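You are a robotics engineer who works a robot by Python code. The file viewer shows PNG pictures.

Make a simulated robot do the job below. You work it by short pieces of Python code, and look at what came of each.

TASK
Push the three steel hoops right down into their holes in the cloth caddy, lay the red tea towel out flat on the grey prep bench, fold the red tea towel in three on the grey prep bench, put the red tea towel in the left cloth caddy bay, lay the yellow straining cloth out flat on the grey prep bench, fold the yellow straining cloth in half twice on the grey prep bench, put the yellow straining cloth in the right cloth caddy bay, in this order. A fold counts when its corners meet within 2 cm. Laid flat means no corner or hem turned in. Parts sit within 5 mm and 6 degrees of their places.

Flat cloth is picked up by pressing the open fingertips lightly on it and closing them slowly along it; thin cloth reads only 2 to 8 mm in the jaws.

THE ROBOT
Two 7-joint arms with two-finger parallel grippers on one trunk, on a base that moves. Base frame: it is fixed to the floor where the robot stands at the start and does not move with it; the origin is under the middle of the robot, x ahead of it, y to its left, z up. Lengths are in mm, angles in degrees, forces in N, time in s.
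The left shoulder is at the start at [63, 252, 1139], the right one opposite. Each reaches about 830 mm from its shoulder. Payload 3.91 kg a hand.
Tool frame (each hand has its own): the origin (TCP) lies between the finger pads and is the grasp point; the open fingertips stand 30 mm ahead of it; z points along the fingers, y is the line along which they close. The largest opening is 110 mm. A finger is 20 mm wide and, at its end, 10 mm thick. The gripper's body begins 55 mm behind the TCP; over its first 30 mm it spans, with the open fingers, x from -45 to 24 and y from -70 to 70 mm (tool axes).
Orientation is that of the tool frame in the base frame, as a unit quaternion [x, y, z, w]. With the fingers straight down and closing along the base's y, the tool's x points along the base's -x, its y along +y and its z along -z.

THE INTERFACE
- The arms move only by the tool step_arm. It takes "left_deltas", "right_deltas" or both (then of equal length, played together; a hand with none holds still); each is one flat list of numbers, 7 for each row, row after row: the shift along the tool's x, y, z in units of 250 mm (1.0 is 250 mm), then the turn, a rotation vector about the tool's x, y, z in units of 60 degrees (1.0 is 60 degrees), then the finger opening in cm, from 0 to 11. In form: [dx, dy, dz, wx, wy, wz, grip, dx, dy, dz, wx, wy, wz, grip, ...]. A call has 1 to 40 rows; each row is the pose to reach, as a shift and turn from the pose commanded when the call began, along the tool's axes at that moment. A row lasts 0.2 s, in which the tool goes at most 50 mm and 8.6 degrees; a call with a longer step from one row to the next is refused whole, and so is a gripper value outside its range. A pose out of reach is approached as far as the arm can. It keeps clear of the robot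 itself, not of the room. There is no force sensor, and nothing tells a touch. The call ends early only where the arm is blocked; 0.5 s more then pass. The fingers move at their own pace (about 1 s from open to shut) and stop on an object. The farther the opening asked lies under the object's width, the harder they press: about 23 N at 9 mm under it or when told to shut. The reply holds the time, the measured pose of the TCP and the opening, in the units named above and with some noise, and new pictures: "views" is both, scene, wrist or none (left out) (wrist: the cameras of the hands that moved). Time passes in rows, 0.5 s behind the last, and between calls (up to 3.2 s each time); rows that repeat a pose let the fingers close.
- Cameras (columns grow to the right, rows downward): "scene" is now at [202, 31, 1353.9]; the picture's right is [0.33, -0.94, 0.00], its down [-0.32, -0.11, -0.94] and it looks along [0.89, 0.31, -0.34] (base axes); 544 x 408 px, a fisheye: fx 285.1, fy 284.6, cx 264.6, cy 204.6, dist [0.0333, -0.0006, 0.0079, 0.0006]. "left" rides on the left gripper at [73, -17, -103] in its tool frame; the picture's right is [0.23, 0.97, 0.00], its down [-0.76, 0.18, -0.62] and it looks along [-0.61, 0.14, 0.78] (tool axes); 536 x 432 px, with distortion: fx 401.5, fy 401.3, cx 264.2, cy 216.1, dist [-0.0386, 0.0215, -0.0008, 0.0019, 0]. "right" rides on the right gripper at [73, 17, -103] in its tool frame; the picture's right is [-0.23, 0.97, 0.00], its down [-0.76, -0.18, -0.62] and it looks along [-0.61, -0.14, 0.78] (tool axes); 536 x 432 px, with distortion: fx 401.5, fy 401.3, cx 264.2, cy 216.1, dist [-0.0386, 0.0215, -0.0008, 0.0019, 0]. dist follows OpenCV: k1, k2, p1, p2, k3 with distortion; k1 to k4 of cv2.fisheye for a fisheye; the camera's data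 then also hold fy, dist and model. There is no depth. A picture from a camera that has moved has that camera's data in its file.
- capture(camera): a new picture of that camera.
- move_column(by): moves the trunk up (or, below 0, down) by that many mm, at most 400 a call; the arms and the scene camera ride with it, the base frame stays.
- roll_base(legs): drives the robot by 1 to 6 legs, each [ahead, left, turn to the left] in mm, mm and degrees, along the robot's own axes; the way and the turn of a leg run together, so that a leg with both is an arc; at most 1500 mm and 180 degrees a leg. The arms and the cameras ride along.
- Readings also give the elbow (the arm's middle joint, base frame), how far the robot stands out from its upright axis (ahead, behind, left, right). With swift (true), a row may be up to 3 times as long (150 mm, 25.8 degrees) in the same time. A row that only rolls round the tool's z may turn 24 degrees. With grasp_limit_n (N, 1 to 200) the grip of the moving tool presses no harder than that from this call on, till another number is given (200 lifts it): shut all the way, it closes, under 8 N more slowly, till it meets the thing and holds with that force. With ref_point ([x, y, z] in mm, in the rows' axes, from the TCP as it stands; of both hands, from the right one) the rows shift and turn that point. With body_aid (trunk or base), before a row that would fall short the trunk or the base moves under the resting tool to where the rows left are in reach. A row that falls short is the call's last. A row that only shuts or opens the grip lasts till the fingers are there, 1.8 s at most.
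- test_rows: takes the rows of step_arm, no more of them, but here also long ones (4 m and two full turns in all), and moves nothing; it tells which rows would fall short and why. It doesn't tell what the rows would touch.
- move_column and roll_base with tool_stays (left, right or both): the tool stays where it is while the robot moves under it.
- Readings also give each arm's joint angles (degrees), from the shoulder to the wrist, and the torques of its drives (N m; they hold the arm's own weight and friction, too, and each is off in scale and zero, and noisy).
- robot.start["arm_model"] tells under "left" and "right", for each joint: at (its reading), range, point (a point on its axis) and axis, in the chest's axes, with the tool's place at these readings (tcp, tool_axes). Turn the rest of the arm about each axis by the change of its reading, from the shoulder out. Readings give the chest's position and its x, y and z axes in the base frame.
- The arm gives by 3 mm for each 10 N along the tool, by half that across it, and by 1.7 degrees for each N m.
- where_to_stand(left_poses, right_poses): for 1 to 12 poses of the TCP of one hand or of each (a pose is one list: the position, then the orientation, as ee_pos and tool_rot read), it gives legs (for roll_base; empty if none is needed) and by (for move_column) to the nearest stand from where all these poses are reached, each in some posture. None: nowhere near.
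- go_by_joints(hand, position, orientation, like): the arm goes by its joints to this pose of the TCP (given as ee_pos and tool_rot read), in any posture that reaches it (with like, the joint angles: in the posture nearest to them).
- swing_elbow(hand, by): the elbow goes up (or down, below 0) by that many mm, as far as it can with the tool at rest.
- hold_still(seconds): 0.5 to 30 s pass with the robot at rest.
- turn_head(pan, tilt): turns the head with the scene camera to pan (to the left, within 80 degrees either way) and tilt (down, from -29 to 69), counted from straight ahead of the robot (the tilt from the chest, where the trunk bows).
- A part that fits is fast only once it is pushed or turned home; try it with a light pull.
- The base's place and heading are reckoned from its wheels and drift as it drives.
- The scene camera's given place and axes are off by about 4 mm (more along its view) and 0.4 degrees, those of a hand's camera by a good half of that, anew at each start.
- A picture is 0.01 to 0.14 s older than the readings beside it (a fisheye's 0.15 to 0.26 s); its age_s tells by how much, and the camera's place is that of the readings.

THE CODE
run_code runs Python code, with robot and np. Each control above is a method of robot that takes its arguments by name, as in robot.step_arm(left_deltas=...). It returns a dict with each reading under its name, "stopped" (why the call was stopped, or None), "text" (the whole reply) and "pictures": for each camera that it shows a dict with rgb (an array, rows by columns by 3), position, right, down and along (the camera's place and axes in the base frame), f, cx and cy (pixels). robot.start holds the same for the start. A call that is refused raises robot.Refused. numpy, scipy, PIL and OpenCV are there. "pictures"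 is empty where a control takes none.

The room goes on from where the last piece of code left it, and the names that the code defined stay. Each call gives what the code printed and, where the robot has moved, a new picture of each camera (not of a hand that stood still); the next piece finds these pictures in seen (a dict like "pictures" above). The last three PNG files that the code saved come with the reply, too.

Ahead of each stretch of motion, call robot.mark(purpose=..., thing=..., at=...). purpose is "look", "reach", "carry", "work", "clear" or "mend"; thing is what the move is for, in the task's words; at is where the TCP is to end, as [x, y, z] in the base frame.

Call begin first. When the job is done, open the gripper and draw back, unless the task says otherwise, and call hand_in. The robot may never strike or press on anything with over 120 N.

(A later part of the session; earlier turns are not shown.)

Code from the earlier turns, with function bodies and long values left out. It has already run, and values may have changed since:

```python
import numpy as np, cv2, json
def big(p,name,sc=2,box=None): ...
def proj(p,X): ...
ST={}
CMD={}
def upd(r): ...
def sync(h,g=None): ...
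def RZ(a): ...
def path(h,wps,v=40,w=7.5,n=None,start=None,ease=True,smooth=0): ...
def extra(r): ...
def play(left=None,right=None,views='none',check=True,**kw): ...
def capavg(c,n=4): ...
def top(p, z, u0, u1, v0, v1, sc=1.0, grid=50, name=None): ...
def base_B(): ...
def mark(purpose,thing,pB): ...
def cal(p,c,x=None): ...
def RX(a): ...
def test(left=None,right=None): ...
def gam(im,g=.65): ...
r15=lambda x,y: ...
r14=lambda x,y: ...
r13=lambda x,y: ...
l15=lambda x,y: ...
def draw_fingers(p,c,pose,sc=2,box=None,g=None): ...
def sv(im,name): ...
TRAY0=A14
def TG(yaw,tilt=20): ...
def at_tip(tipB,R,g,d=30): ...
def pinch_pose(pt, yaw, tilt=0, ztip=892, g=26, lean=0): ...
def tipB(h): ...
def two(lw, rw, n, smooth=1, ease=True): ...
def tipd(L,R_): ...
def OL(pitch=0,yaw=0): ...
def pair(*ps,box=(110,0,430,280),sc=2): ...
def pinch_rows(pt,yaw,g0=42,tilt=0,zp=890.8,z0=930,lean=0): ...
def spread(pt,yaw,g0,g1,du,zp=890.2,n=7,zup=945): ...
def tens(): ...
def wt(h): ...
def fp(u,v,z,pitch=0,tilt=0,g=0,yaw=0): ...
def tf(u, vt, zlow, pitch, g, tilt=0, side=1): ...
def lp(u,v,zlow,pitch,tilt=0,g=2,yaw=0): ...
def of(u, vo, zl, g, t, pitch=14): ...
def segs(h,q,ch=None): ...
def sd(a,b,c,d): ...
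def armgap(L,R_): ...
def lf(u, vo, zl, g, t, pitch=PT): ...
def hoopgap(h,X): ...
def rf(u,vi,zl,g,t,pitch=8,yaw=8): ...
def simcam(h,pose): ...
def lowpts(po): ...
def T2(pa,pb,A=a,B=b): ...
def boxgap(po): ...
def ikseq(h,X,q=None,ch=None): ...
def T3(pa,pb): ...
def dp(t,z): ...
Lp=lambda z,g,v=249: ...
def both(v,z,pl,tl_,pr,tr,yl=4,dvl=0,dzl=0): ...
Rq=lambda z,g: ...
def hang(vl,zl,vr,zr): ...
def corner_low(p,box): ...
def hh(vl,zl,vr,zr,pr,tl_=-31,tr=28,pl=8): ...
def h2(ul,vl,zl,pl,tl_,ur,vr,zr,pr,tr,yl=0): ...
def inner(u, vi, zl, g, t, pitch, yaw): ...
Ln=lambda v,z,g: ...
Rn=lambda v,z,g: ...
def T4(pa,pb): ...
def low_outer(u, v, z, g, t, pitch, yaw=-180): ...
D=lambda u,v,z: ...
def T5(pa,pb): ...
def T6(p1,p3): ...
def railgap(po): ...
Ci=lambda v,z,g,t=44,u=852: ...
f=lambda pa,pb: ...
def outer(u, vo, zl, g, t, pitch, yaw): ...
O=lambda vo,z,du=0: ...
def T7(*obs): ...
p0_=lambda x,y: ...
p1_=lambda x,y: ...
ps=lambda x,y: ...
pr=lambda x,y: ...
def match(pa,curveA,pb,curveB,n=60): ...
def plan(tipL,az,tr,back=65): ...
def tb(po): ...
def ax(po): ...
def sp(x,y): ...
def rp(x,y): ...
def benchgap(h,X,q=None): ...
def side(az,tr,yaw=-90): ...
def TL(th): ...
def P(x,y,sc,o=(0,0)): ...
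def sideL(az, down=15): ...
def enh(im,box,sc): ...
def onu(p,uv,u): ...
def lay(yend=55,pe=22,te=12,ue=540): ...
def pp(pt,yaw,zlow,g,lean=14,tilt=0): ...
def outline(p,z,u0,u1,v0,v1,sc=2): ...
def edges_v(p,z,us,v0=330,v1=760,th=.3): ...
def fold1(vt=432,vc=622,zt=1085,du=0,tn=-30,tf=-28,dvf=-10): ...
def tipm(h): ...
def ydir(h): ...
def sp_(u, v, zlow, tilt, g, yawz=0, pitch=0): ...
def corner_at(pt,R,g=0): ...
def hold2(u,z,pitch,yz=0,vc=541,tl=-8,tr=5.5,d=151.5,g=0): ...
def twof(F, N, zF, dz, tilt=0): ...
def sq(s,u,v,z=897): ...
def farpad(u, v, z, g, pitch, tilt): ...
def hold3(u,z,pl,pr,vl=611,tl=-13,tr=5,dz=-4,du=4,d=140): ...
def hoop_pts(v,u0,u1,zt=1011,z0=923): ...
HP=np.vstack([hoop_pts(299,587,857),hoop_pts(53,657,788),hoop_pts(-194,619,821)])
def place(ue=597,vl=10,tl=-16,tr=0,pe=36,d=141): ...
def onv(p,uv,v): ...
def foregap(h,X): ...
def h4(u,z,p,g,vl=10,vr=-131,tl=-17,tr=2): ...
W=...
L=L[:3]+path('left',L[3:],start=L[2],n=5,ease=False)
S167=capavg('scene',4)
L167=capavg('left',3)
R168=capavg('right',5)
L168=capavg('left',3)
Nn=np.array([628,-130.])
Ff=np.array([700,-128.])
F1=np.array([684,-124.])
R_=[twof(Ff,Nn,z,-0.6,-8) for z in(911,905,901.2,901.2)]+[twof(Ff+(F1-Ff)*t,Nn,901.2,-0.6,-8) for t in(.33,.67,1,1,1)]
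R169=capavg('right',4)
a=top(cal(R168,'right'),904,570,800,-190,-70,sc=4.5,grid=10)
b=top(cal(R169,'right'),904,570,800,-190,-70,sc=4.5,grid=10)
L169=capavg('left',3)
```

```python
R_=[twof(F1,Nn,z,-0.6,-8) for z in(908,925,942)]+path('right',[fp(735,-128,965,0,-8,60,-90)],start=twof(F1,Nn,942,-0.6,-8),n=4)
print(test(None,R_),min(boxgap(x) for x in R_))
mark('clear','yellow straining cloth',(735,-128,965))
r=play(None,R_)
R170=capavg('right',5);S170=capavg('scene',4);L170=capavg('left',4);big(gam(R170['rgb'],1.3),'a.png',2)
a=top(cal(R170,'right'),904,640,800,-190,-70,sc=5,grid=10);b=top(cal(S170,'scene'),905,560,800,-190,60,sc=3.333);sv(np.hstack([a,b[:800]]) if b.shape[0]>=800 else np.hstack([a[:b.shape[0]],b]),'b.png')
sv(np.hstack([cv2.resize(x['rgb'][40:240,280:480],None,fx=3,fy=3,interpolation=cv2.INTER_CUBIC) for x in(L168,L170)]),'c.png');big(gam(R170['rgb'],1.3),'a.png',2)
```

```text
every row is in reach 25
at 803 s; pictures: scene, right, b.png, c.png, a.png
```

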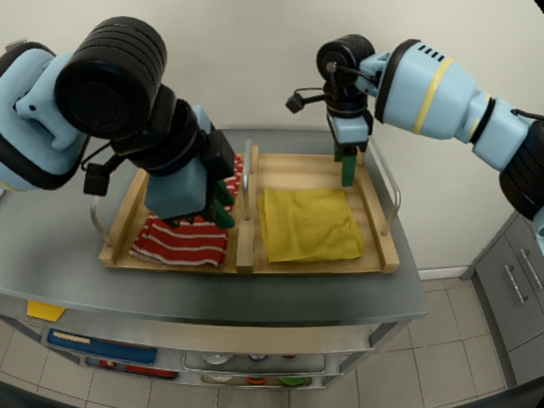

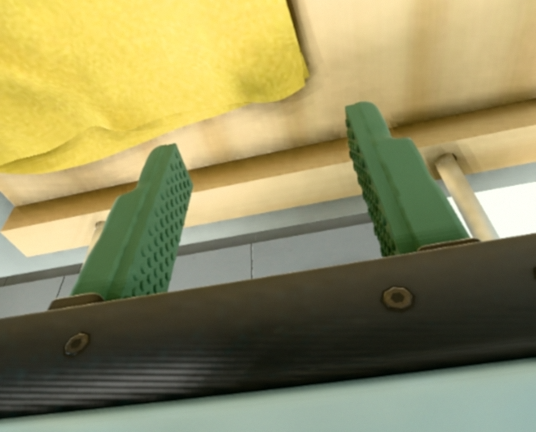

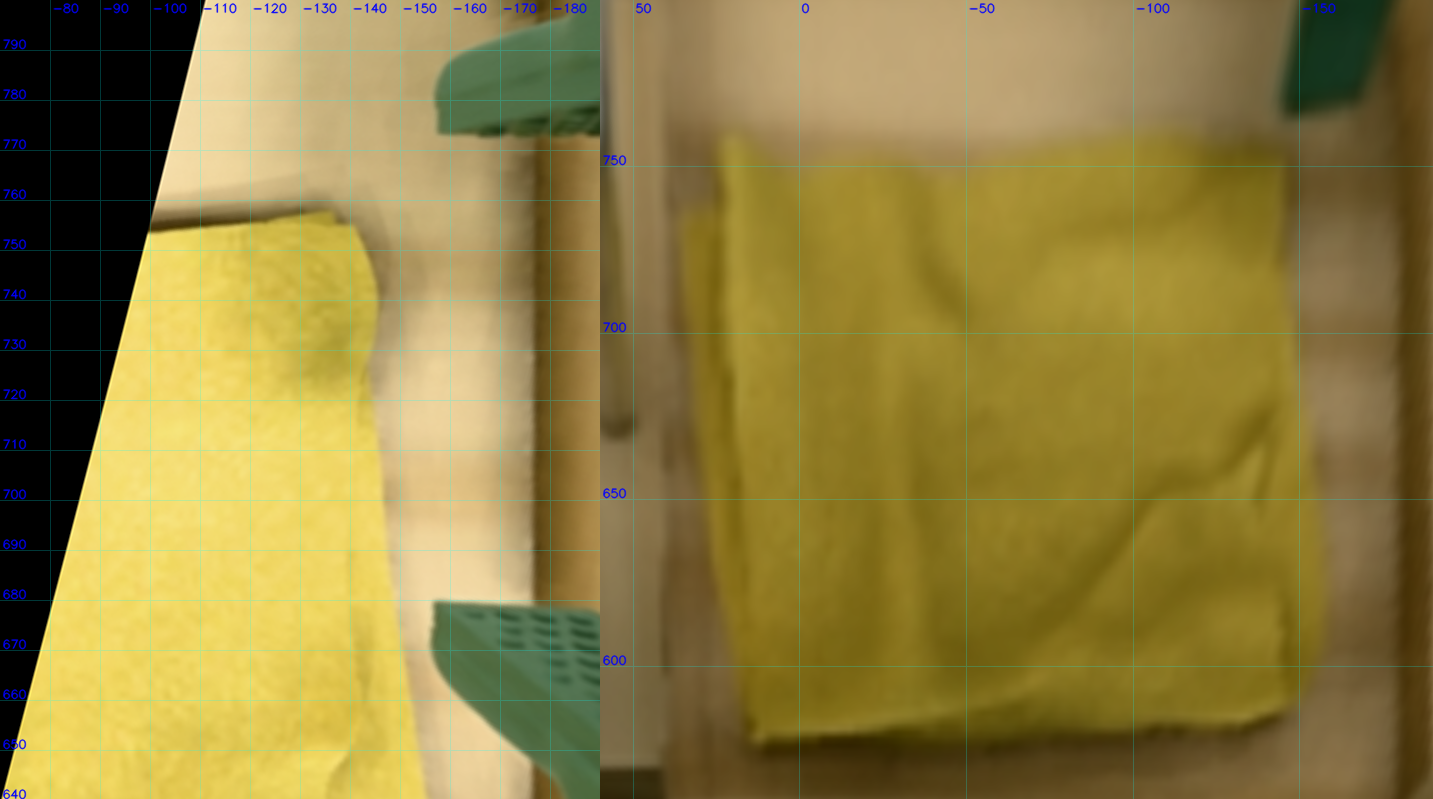

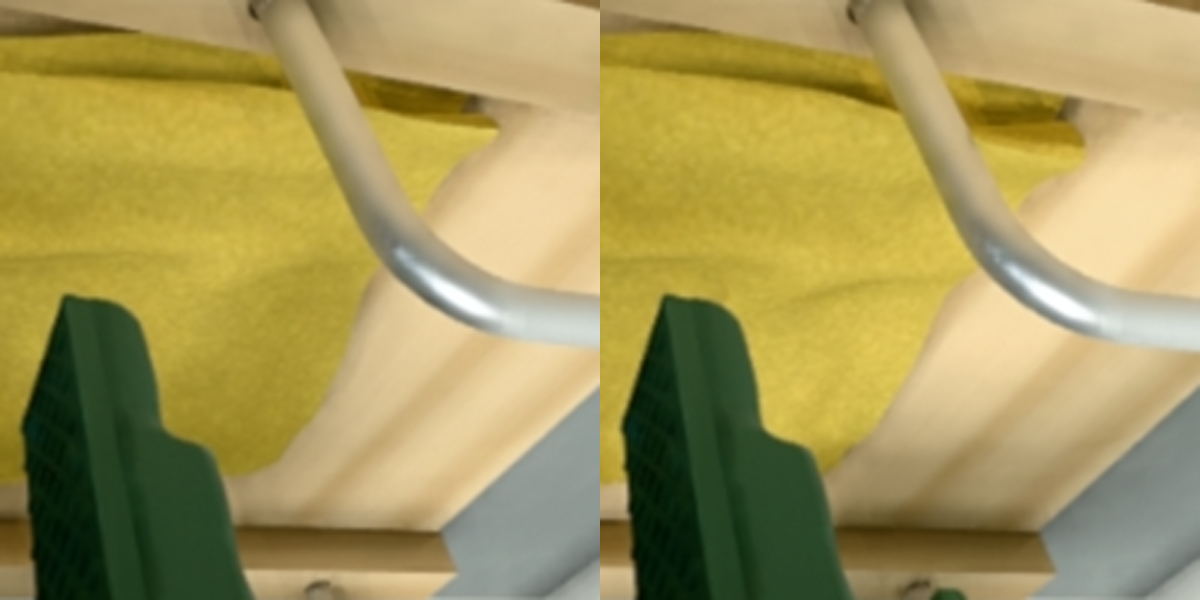

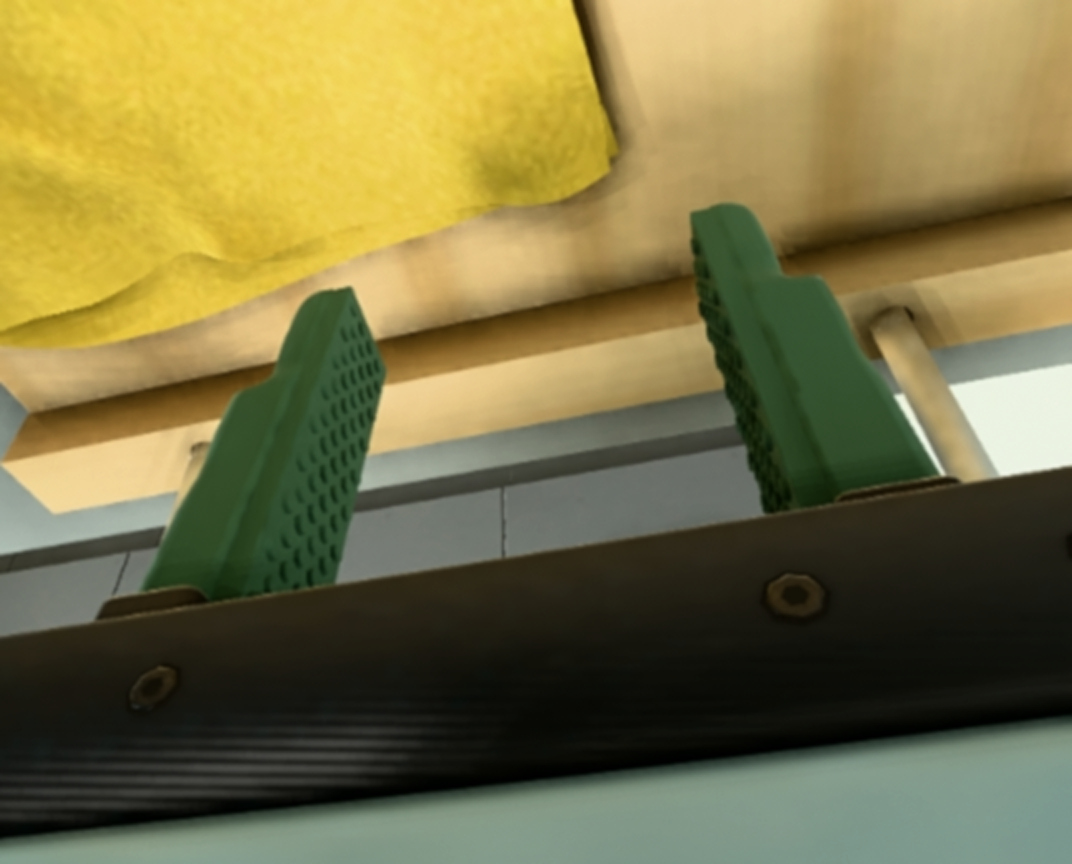

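```python
s=cal(S170,'scene');l=cal(L170,'left')
a=cv2.resize(gam(L170['rgb'],.9)[55:115,390:460],None,fx=12,fy=12,interpolation=cv2.INTER_LANCZOS4)
b=cv2.resize(gam(S170['rgb'],.8)[178:214,248:290],None,fx=20,fy=20,interpolation=cv2.INTER_LANCZOS4)
sv(np.hstack([a,b]),'a.png')
print('upper',T7((s,sq(s,758,21,905)),(l,(441.7,88.3))))
print('lower',T7((s,sq(s,738,35,905)),(l,(434.3,72.7))),T7((s,sq(s,738,28,905)),(l,(434,80))))
```

```text
upper ([746.0, 21.0, 915.0], [[-0.0, 0.3], [0.7, 0.5]])
lower ([727.0, 35.0, 916.0], [[0.0, -0.2], [-0.4, -0.3]]) ([732.0, 28.0, 914.0], [[0.1, -0.9], [-1.9, -1.5]])
at 803 s; pictures: a.png
```

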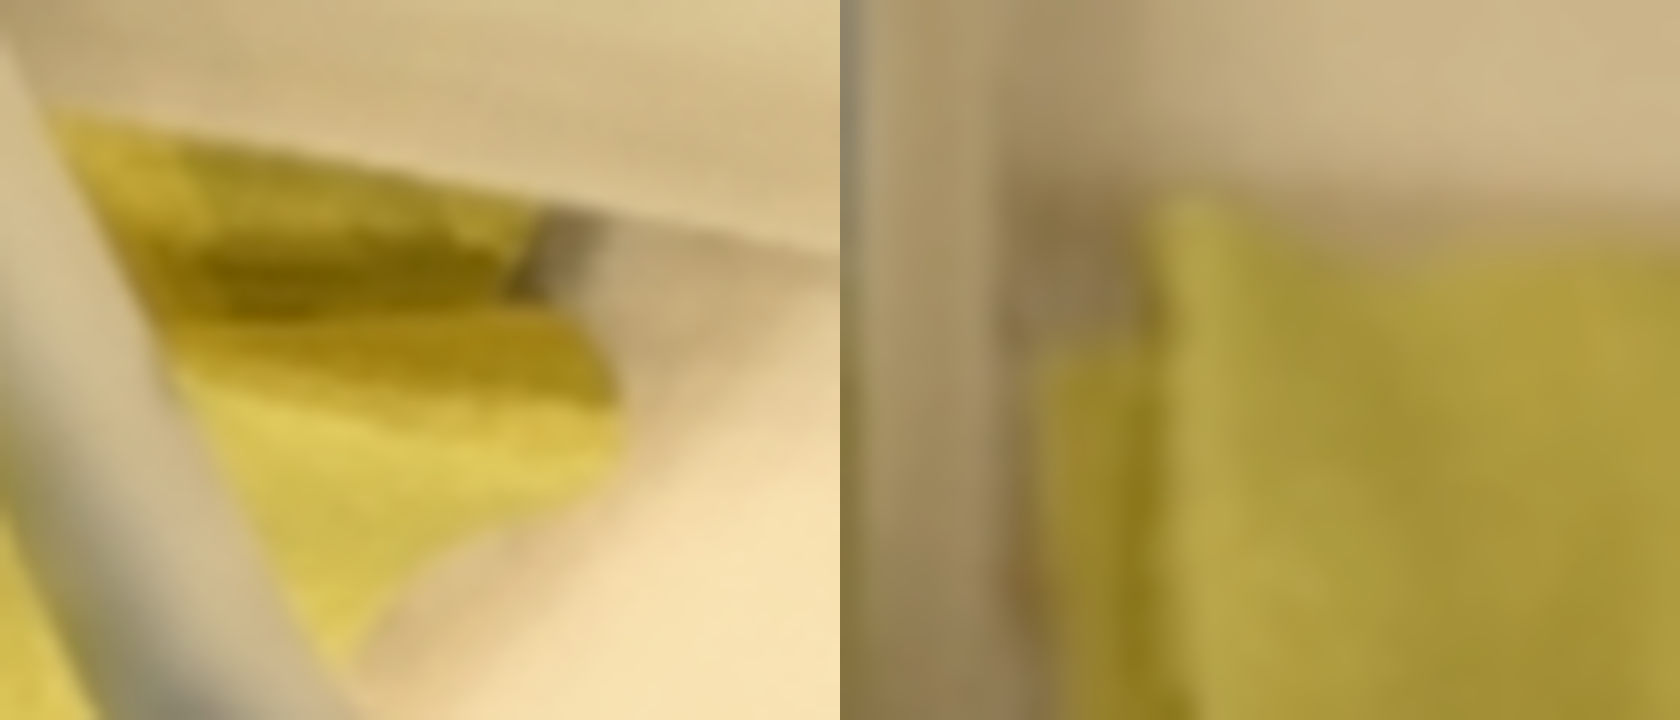

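```python
T=27
R_=path('right',[sp_(738,-40,950,14,0),sp_(738,0,925,T,0),sp_(738,5,907,T,0)],v=25,smooth=1)
R2=[sp_(737,v,906,T,0) for v in(10,15,20,23)]+[sp_(737,23,905.5,T,0)]
R3=[sp_(737,21,915,T,0),sp_(736,12,935,T,0)]
X=R_+R2+R3
print(test(None,X),min(armgap([tuple(CMD['left'])],X)),[boxgap(x) for x in X],min(foregap('right',X)[0]))
print(lowpts(R2[-1]).round())
```

```text
every row is in reach (115, 0) [55, 61, 73, 74, 63, 51, 44, 41, 38, 36, 35, 34, 36, 42] 18
[[727.  14. 906.]
 [747.  14. 906.]
 [727.  32. 915.]
 [747.  32. 915.]
 [667. -56. 965.]
 [807. -56. 965.]
 [667.   6. 997.]
 [807.   6. 997.]]
at 803 s; pictures: scene
```

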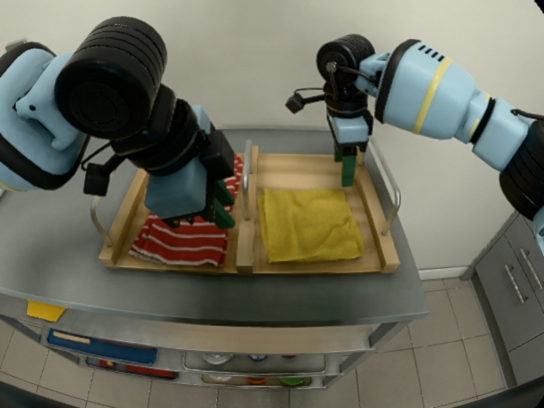

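```python
T=23
R_=path('right',[sp_(738,-40,950,12,0),sp_(738,-2,925,T,0),sp_(738,2,908,T,0)],v=25,smooth=1)
R2=[sp_(737,v,906,T,0) for v in(8,14,19,23)]+[sp_(737,23,905.5,T,0)]
R3=[sp_(737,21,915,T,0),sp_(736,12,935,T,0),sp_(730,-15,965,16,0),sp_(725,-40,990,10,0)]
X=R_+R2+R3
print(min(boxgap(x) for x in X),min(foregap('right',X)[0]))
mark('mend','yellow straining cloth',(737,23,908))
r=play(None,X)
S171=capavg('scene',5);L171=capavg('left',4);R171=capavg('right',4)
a=cv2.resize(gam(L171['rgb'],.9)[55:115,390:460],None,fx=12,fy=12,interpolation=cv2.INTER_LANCZOS4)
b=cv2.resize(gam(S171['rgb'],.8)[178:214,248:290],None,fx=20,fy=20,interpolation=cv2.INTER_LANCZOS4)
sv(np.hstack([a,b]),'a.png')
a=top(cal(R171,'right'),904,640,800,-190,-30,sc=5,grid=10);b=top(cal(S171,'scene'),905,560,800,-190,60,sc=3.34);sv(np.hstack([a,b[:800]]),'b.png')
```

```text
29 25
at 806 s; pictures: scene, right, a.png, b.png
```

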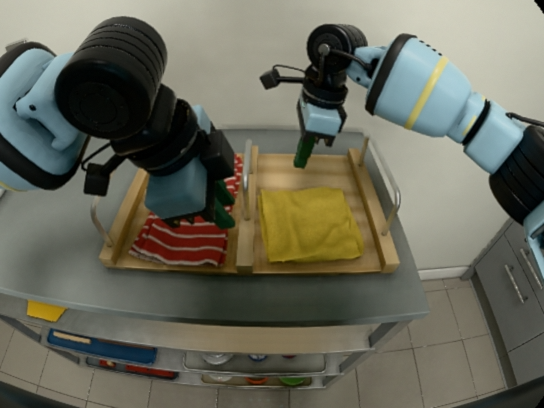

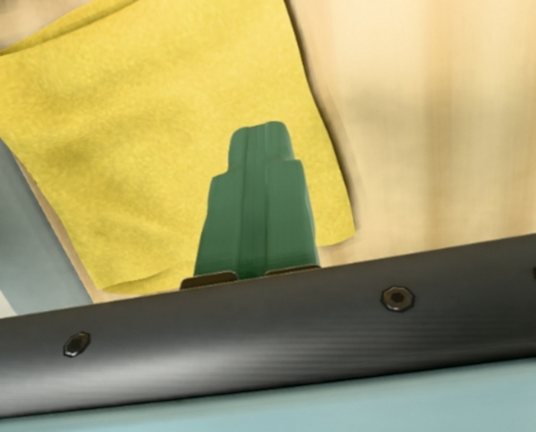

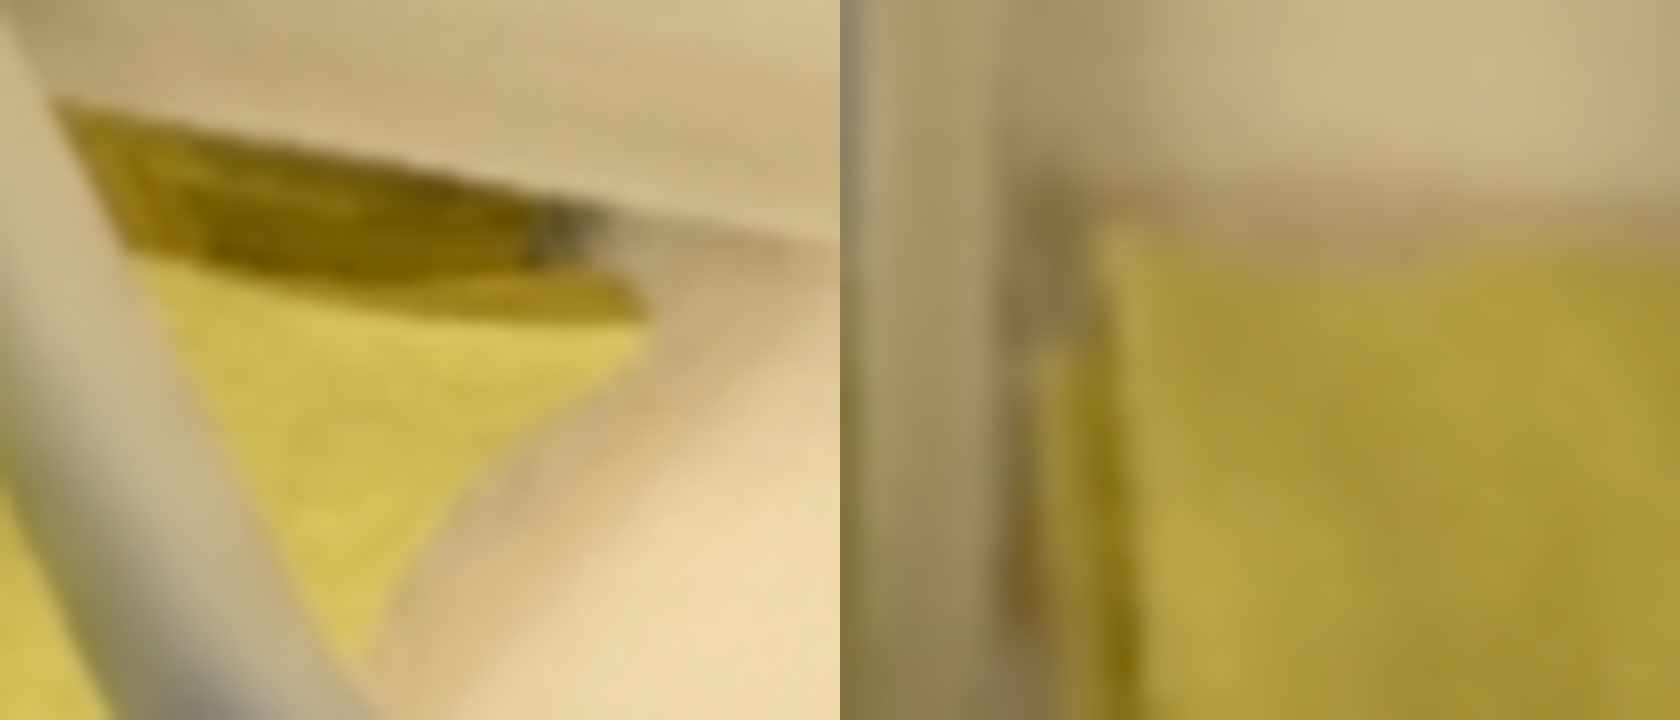

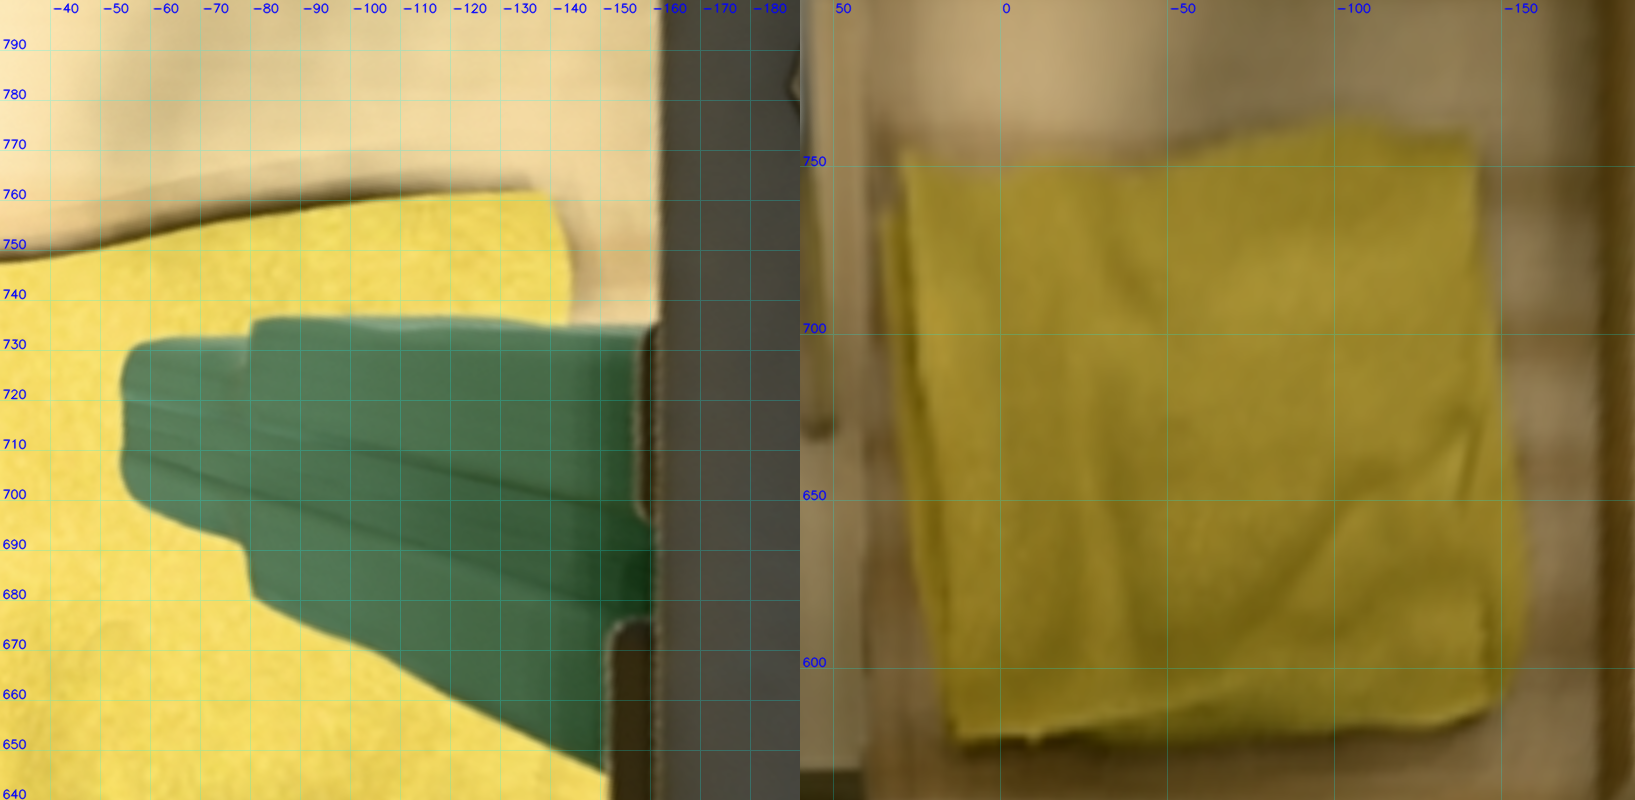

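```python
Nn=np.array([622,-130.]);Ff=np.array([706,-128.]);F1=np.array([699,-125.])
R_=path('right',[twof(Ff+[8,22],Nn+[8,22],955,-0.6,-2),twof(Ff,Nn,922,-0.6,-8)],v=28,smooth=1)
R_+=[twof(Ff,Nn,z,-0.6,-8) for z in(911,905,901.2,901.2)]+[twof(Ff+(F1-Ff)*t,Nn,901.2,-0.6,-8) for t in(.5,1,1,1)]
R2=[twof(F1,Nn,z,-0.6,-8) for z in(908,925,942)]+path('right',[fp(725,-122,985,0,-8,69,-90)],start=twof(F1,Nn,942,-0.6,-8),n=4)
print(test(None,R_+R2),min(boxgap(x) for x in R_+R2),min(foregap('right',R_+R2)[0]))
mark('mend','yellow straining cloth',(660,-128,903))
r=play(None,R_)
mark('clear','yellow straining cloth',(725,-122,985))
r=play(None,R2)
S172=capavg('scene',5);L172=capavg('left',4);R172=capavg('right',5)
a=cv2.resize(gam(L172['rgb'],.9)[55:115,390:460],None,fx=12,fy=12,interpolation=cv2.INTER_LANCZOS4)
b=cv2.resize(gam(S172['rgb'],.8)[178:214,248:290],None,fx=20,fy=20,interpolation=cv2.INTER_LANCZOS4)
sv(np.hstack([a,b]),'a.png')
a=top(cal(R172,'right'),904,640,800,-190,-30,sc=5,grid=10);b=top(cal(S172,'scene'),905,560,800,-190,60,sc=3.34);sv(np.hstack([a,b[:800]]),'b.png')
```

```text
every row is in reach 26 46
at 811 s; pictures: scene, right, a.png, b.png
```

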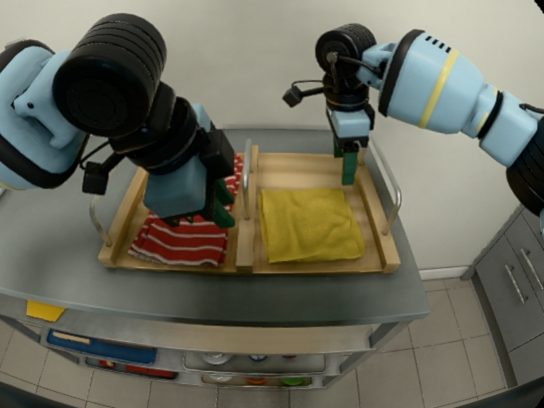

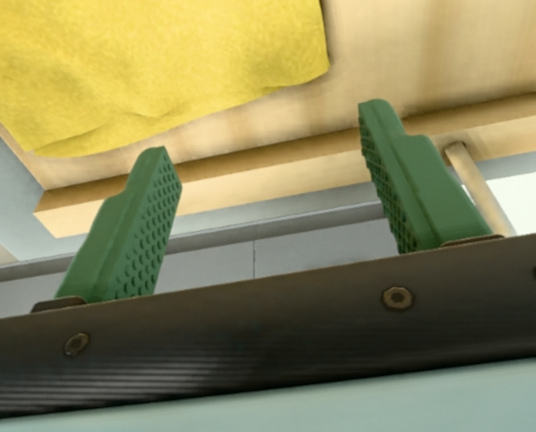

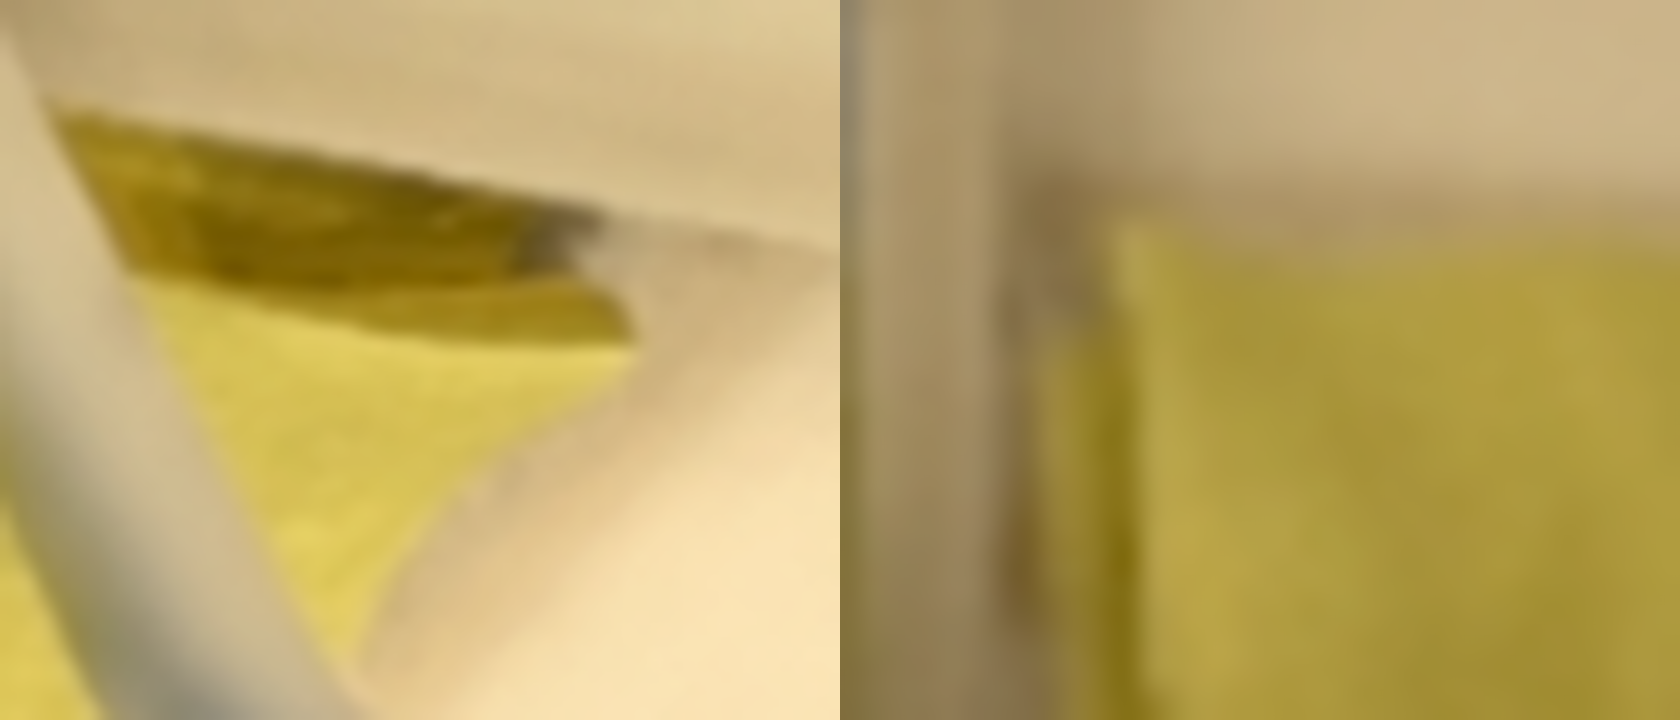

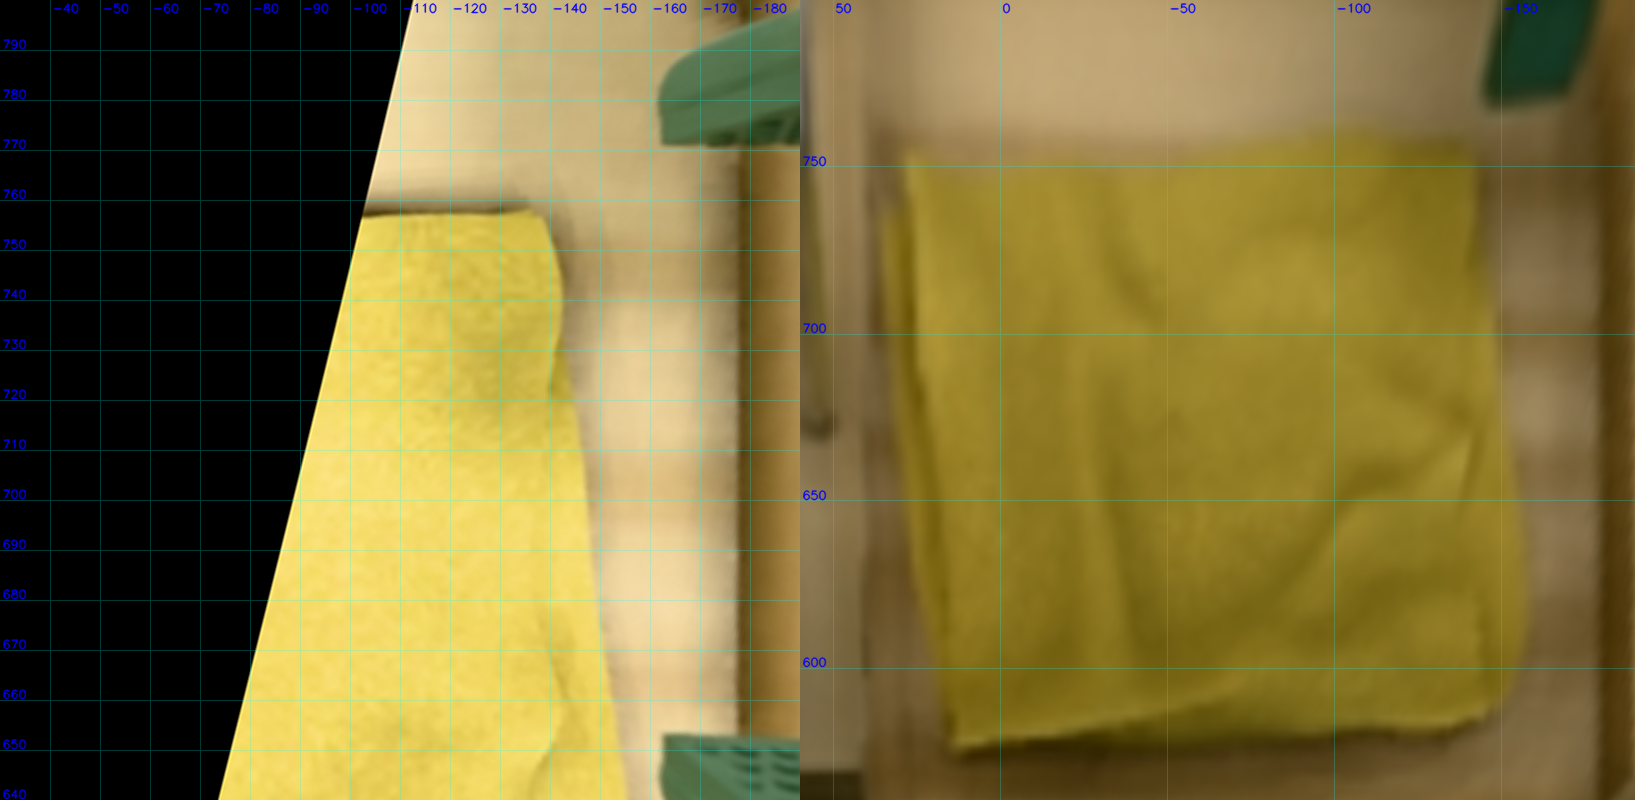

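```python
lw=[fp(580,110,1085,15,-14,24,-75),at_tip((680,340,1085),TL(90),30)]
rw=[fp(700,-122,1075,4,-4,66,-90),fp(600,-170,1110,14,0,60,-90)]
L,R_=two(lw,rw,[3,10])
print(test(L,R_),min(armgap(L,R_)),min(boxgap(x) for x in R_),min(boxgap(x) for x in L),min(foregap('left',L)[0]),min(foregap('right',R_)[0]))
mark('reach','tray',(700,770,909))
r=play(L,R_)
S173=capavg('scene',5)
big(gam(S173['rgb'],.85),'a.png',3,box=(70,110,430,300))
r=upd(robot.roll_base(legs=[[0,410,0]]));print(extra(r),r['stopped'])
sync('left');sync('right');CMD['right'][2]=60;CMD['left'][2]=30
print(base_B(),tipB('left').round(1),tipB('right').round(1))
```

```text
every row is in reach (128, 0) 58 66 142 119
[] None
(array([121.48, 425.81]), 16.4) [ 678.7  752.3 1083.3] [ 598.2  240.5 1108.6]
at 818 s; pictures: scene, right, left, a.png
```

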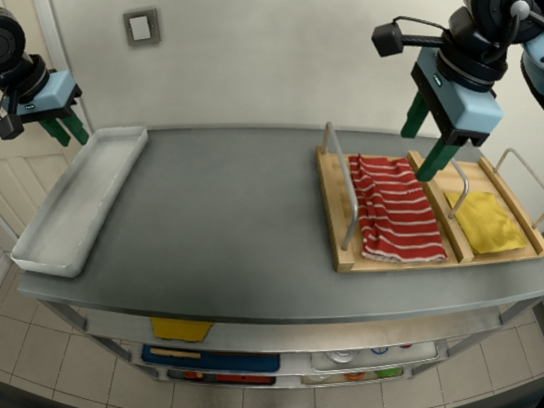

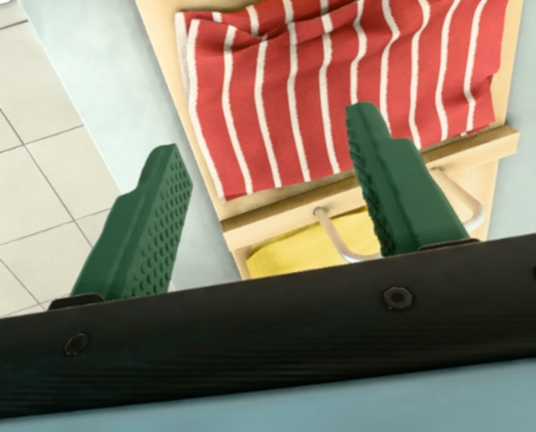

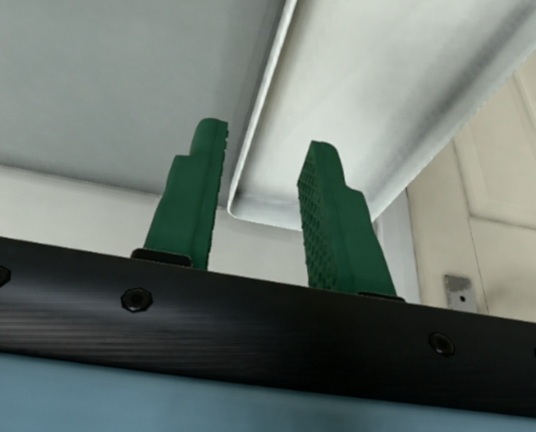

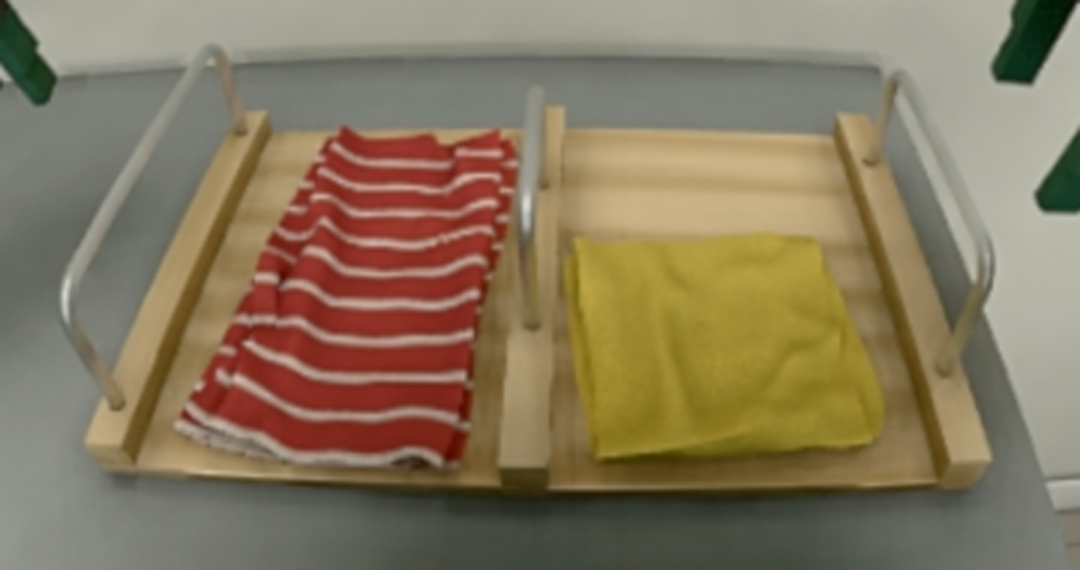

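```python
S174=capavg('scene',4);L174=capavg('left',3)
a=top(cal(S174,'scene'),892,440,1060,260,1000,sc=1.3);sv(a,'b.png')
b=top(cal(L174,'left'),930,600,1040,620,1000,sc=2);sv(b,'c.png')
```

```text
at 818 s; pictures: b.png, c.png
```

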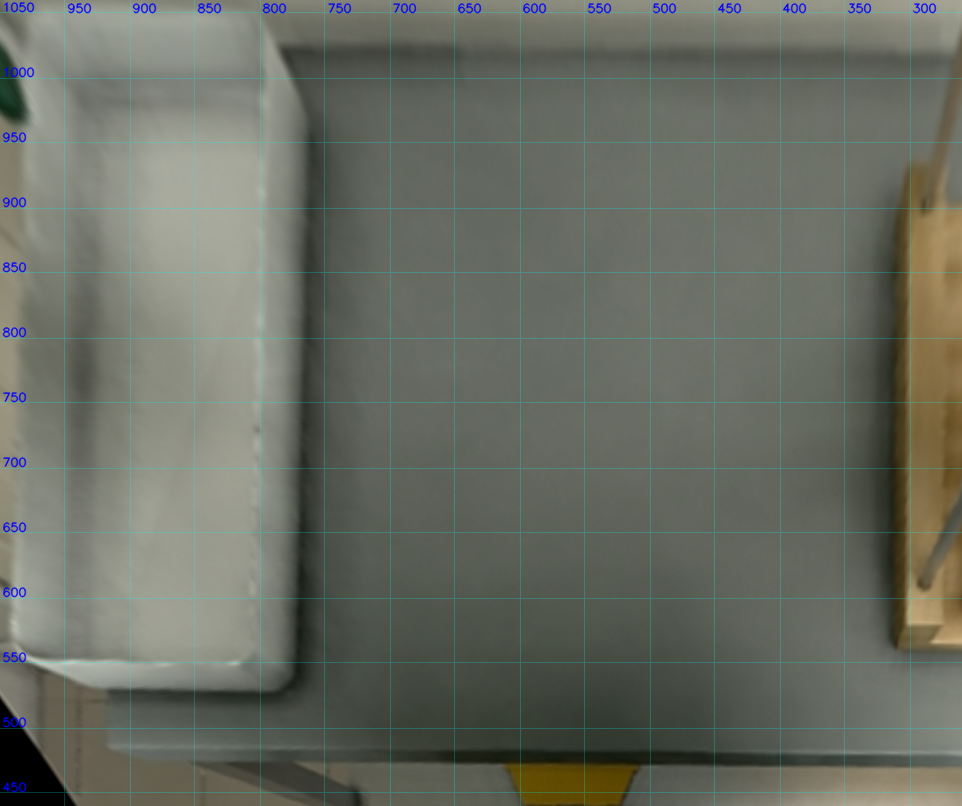

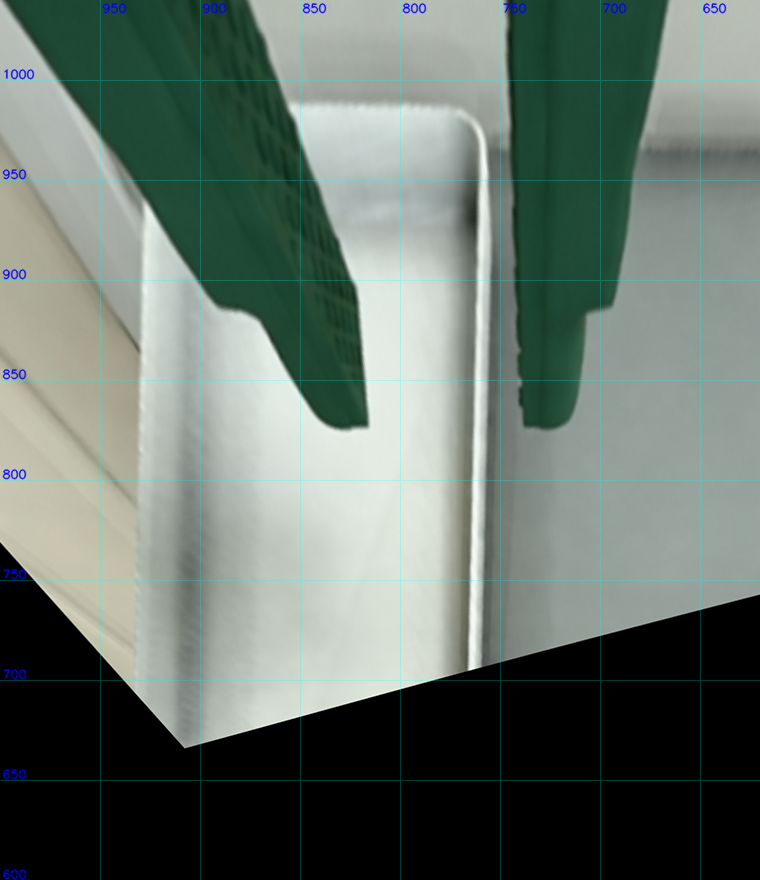

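```python
G=(706,763.5);th0=89
A=path('left',[at_tip((700,763,965),TL(th0),30),at_tip((*G,925),TL(th0),30)],v=40,smooth=1)+[at_tip((*G,913),TL(th0),30),at_tip((*G,909),TL(th0),30)]
g0=at_tip((*G,909),TL(th0),0)
M=path('left',[at_tip((678,716,909.5),TL(58),0),at_tip((678,668,909.5),TL(30),0),at_tip((686,630,909),TL(7.2),0)],start=g0,v=25,w=6,smooth=1)
print(test(A+M,None),min(armgap(A+M,[tuple(CMD['right'])])))
mark('reach','tray',(706,763,909))
r=play(A+[(g0[0],g0[1],14),g0,g0],None)
print(ST['left_finger_gap'],tipm('left').round(1))
```

```text
every row is in reach (328, 0)
2.8 [707.8 762.3 908.9]
at 822 s; pictures: scene, left
```

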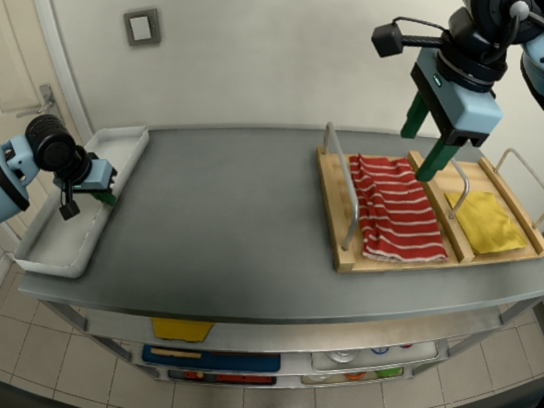

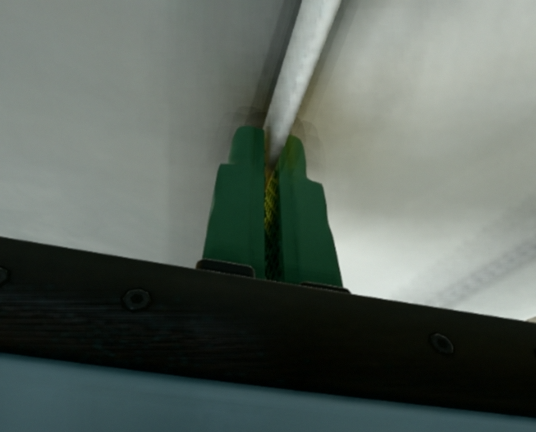

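```python
mark('carry','tray',(686,630,909))
r=play(M,None)
print(ST['left_finger_gap'],tipm('left').round(1))
S175=capavg('scene',3)
a=top(cal(S175,'scene'),930,600,950,280,900,sc=1.6);b=top(cal(TRAY0,'scene'),930,600,950,280,900,sc=1.6);sv(np.vstack([a,b]),'b.png')
```

```text
2.8 [687.6 628.2 909.4]
at 825 s; pictures: scene, left, b.png
```

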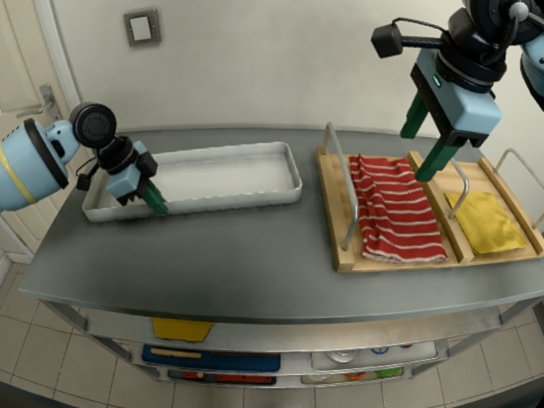

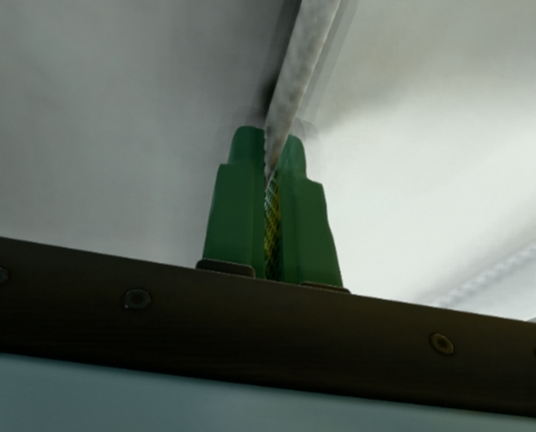

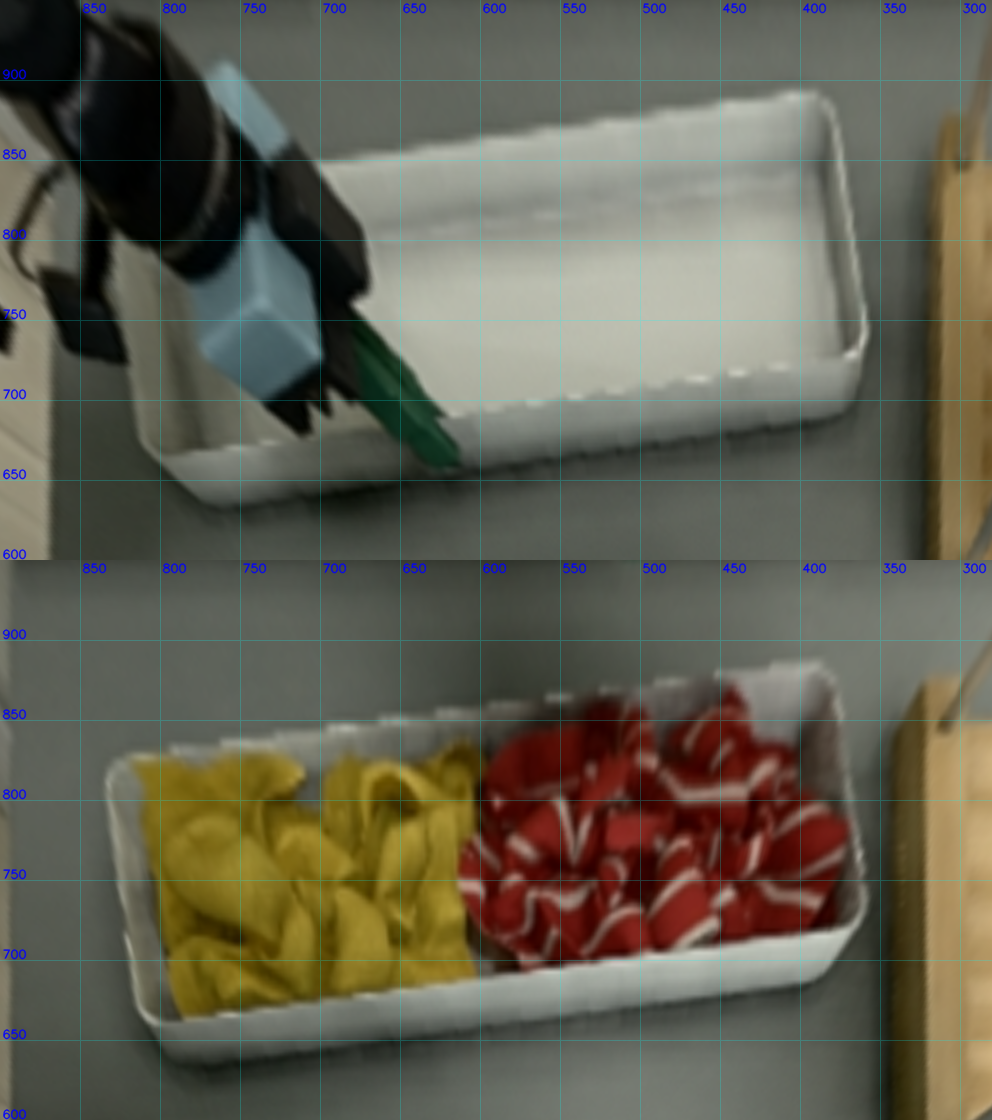

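```python
o=at_tip((686,630,909),TL(7.2),28)
X=[o,o]+path('left',[at_tip((685,640,950),TL(7.2),28),at_tip((590,680,1080),RZ(4)*RX(-10)*OL(10,-90),60)],start=o,v=40,smooth=1)
mark('clear','tray',(590,680,1080))
r=play(X,None)
S176=capavg('scene',6);R176=capavg('right',4)
big(gam(S176['rgb'],.85),'a.png',2)
big(R176,'c.png',2)
# hoop heights from the picture taken square before the caddy
s=cal(S173,'scene');im=cv2.resize(S173['rgb'][110:300,70:430],None,fx=3,fy=3,interpolation=cv2.INTER_CUBIC)
for q in proj(s,HP[::2]): cv2.circle(im,(int((q[0]-70+.5)*3),int((q[1]-110+.5)*3)),1,(0,0,255),-1)
sv(im,'b.png')
print(ST['left_finger_gap'],ST['right_finger_gap'])
```

```text
59.7 60.1
at 828 s; pictures: scene, left, a.png, c.png, b.png
```

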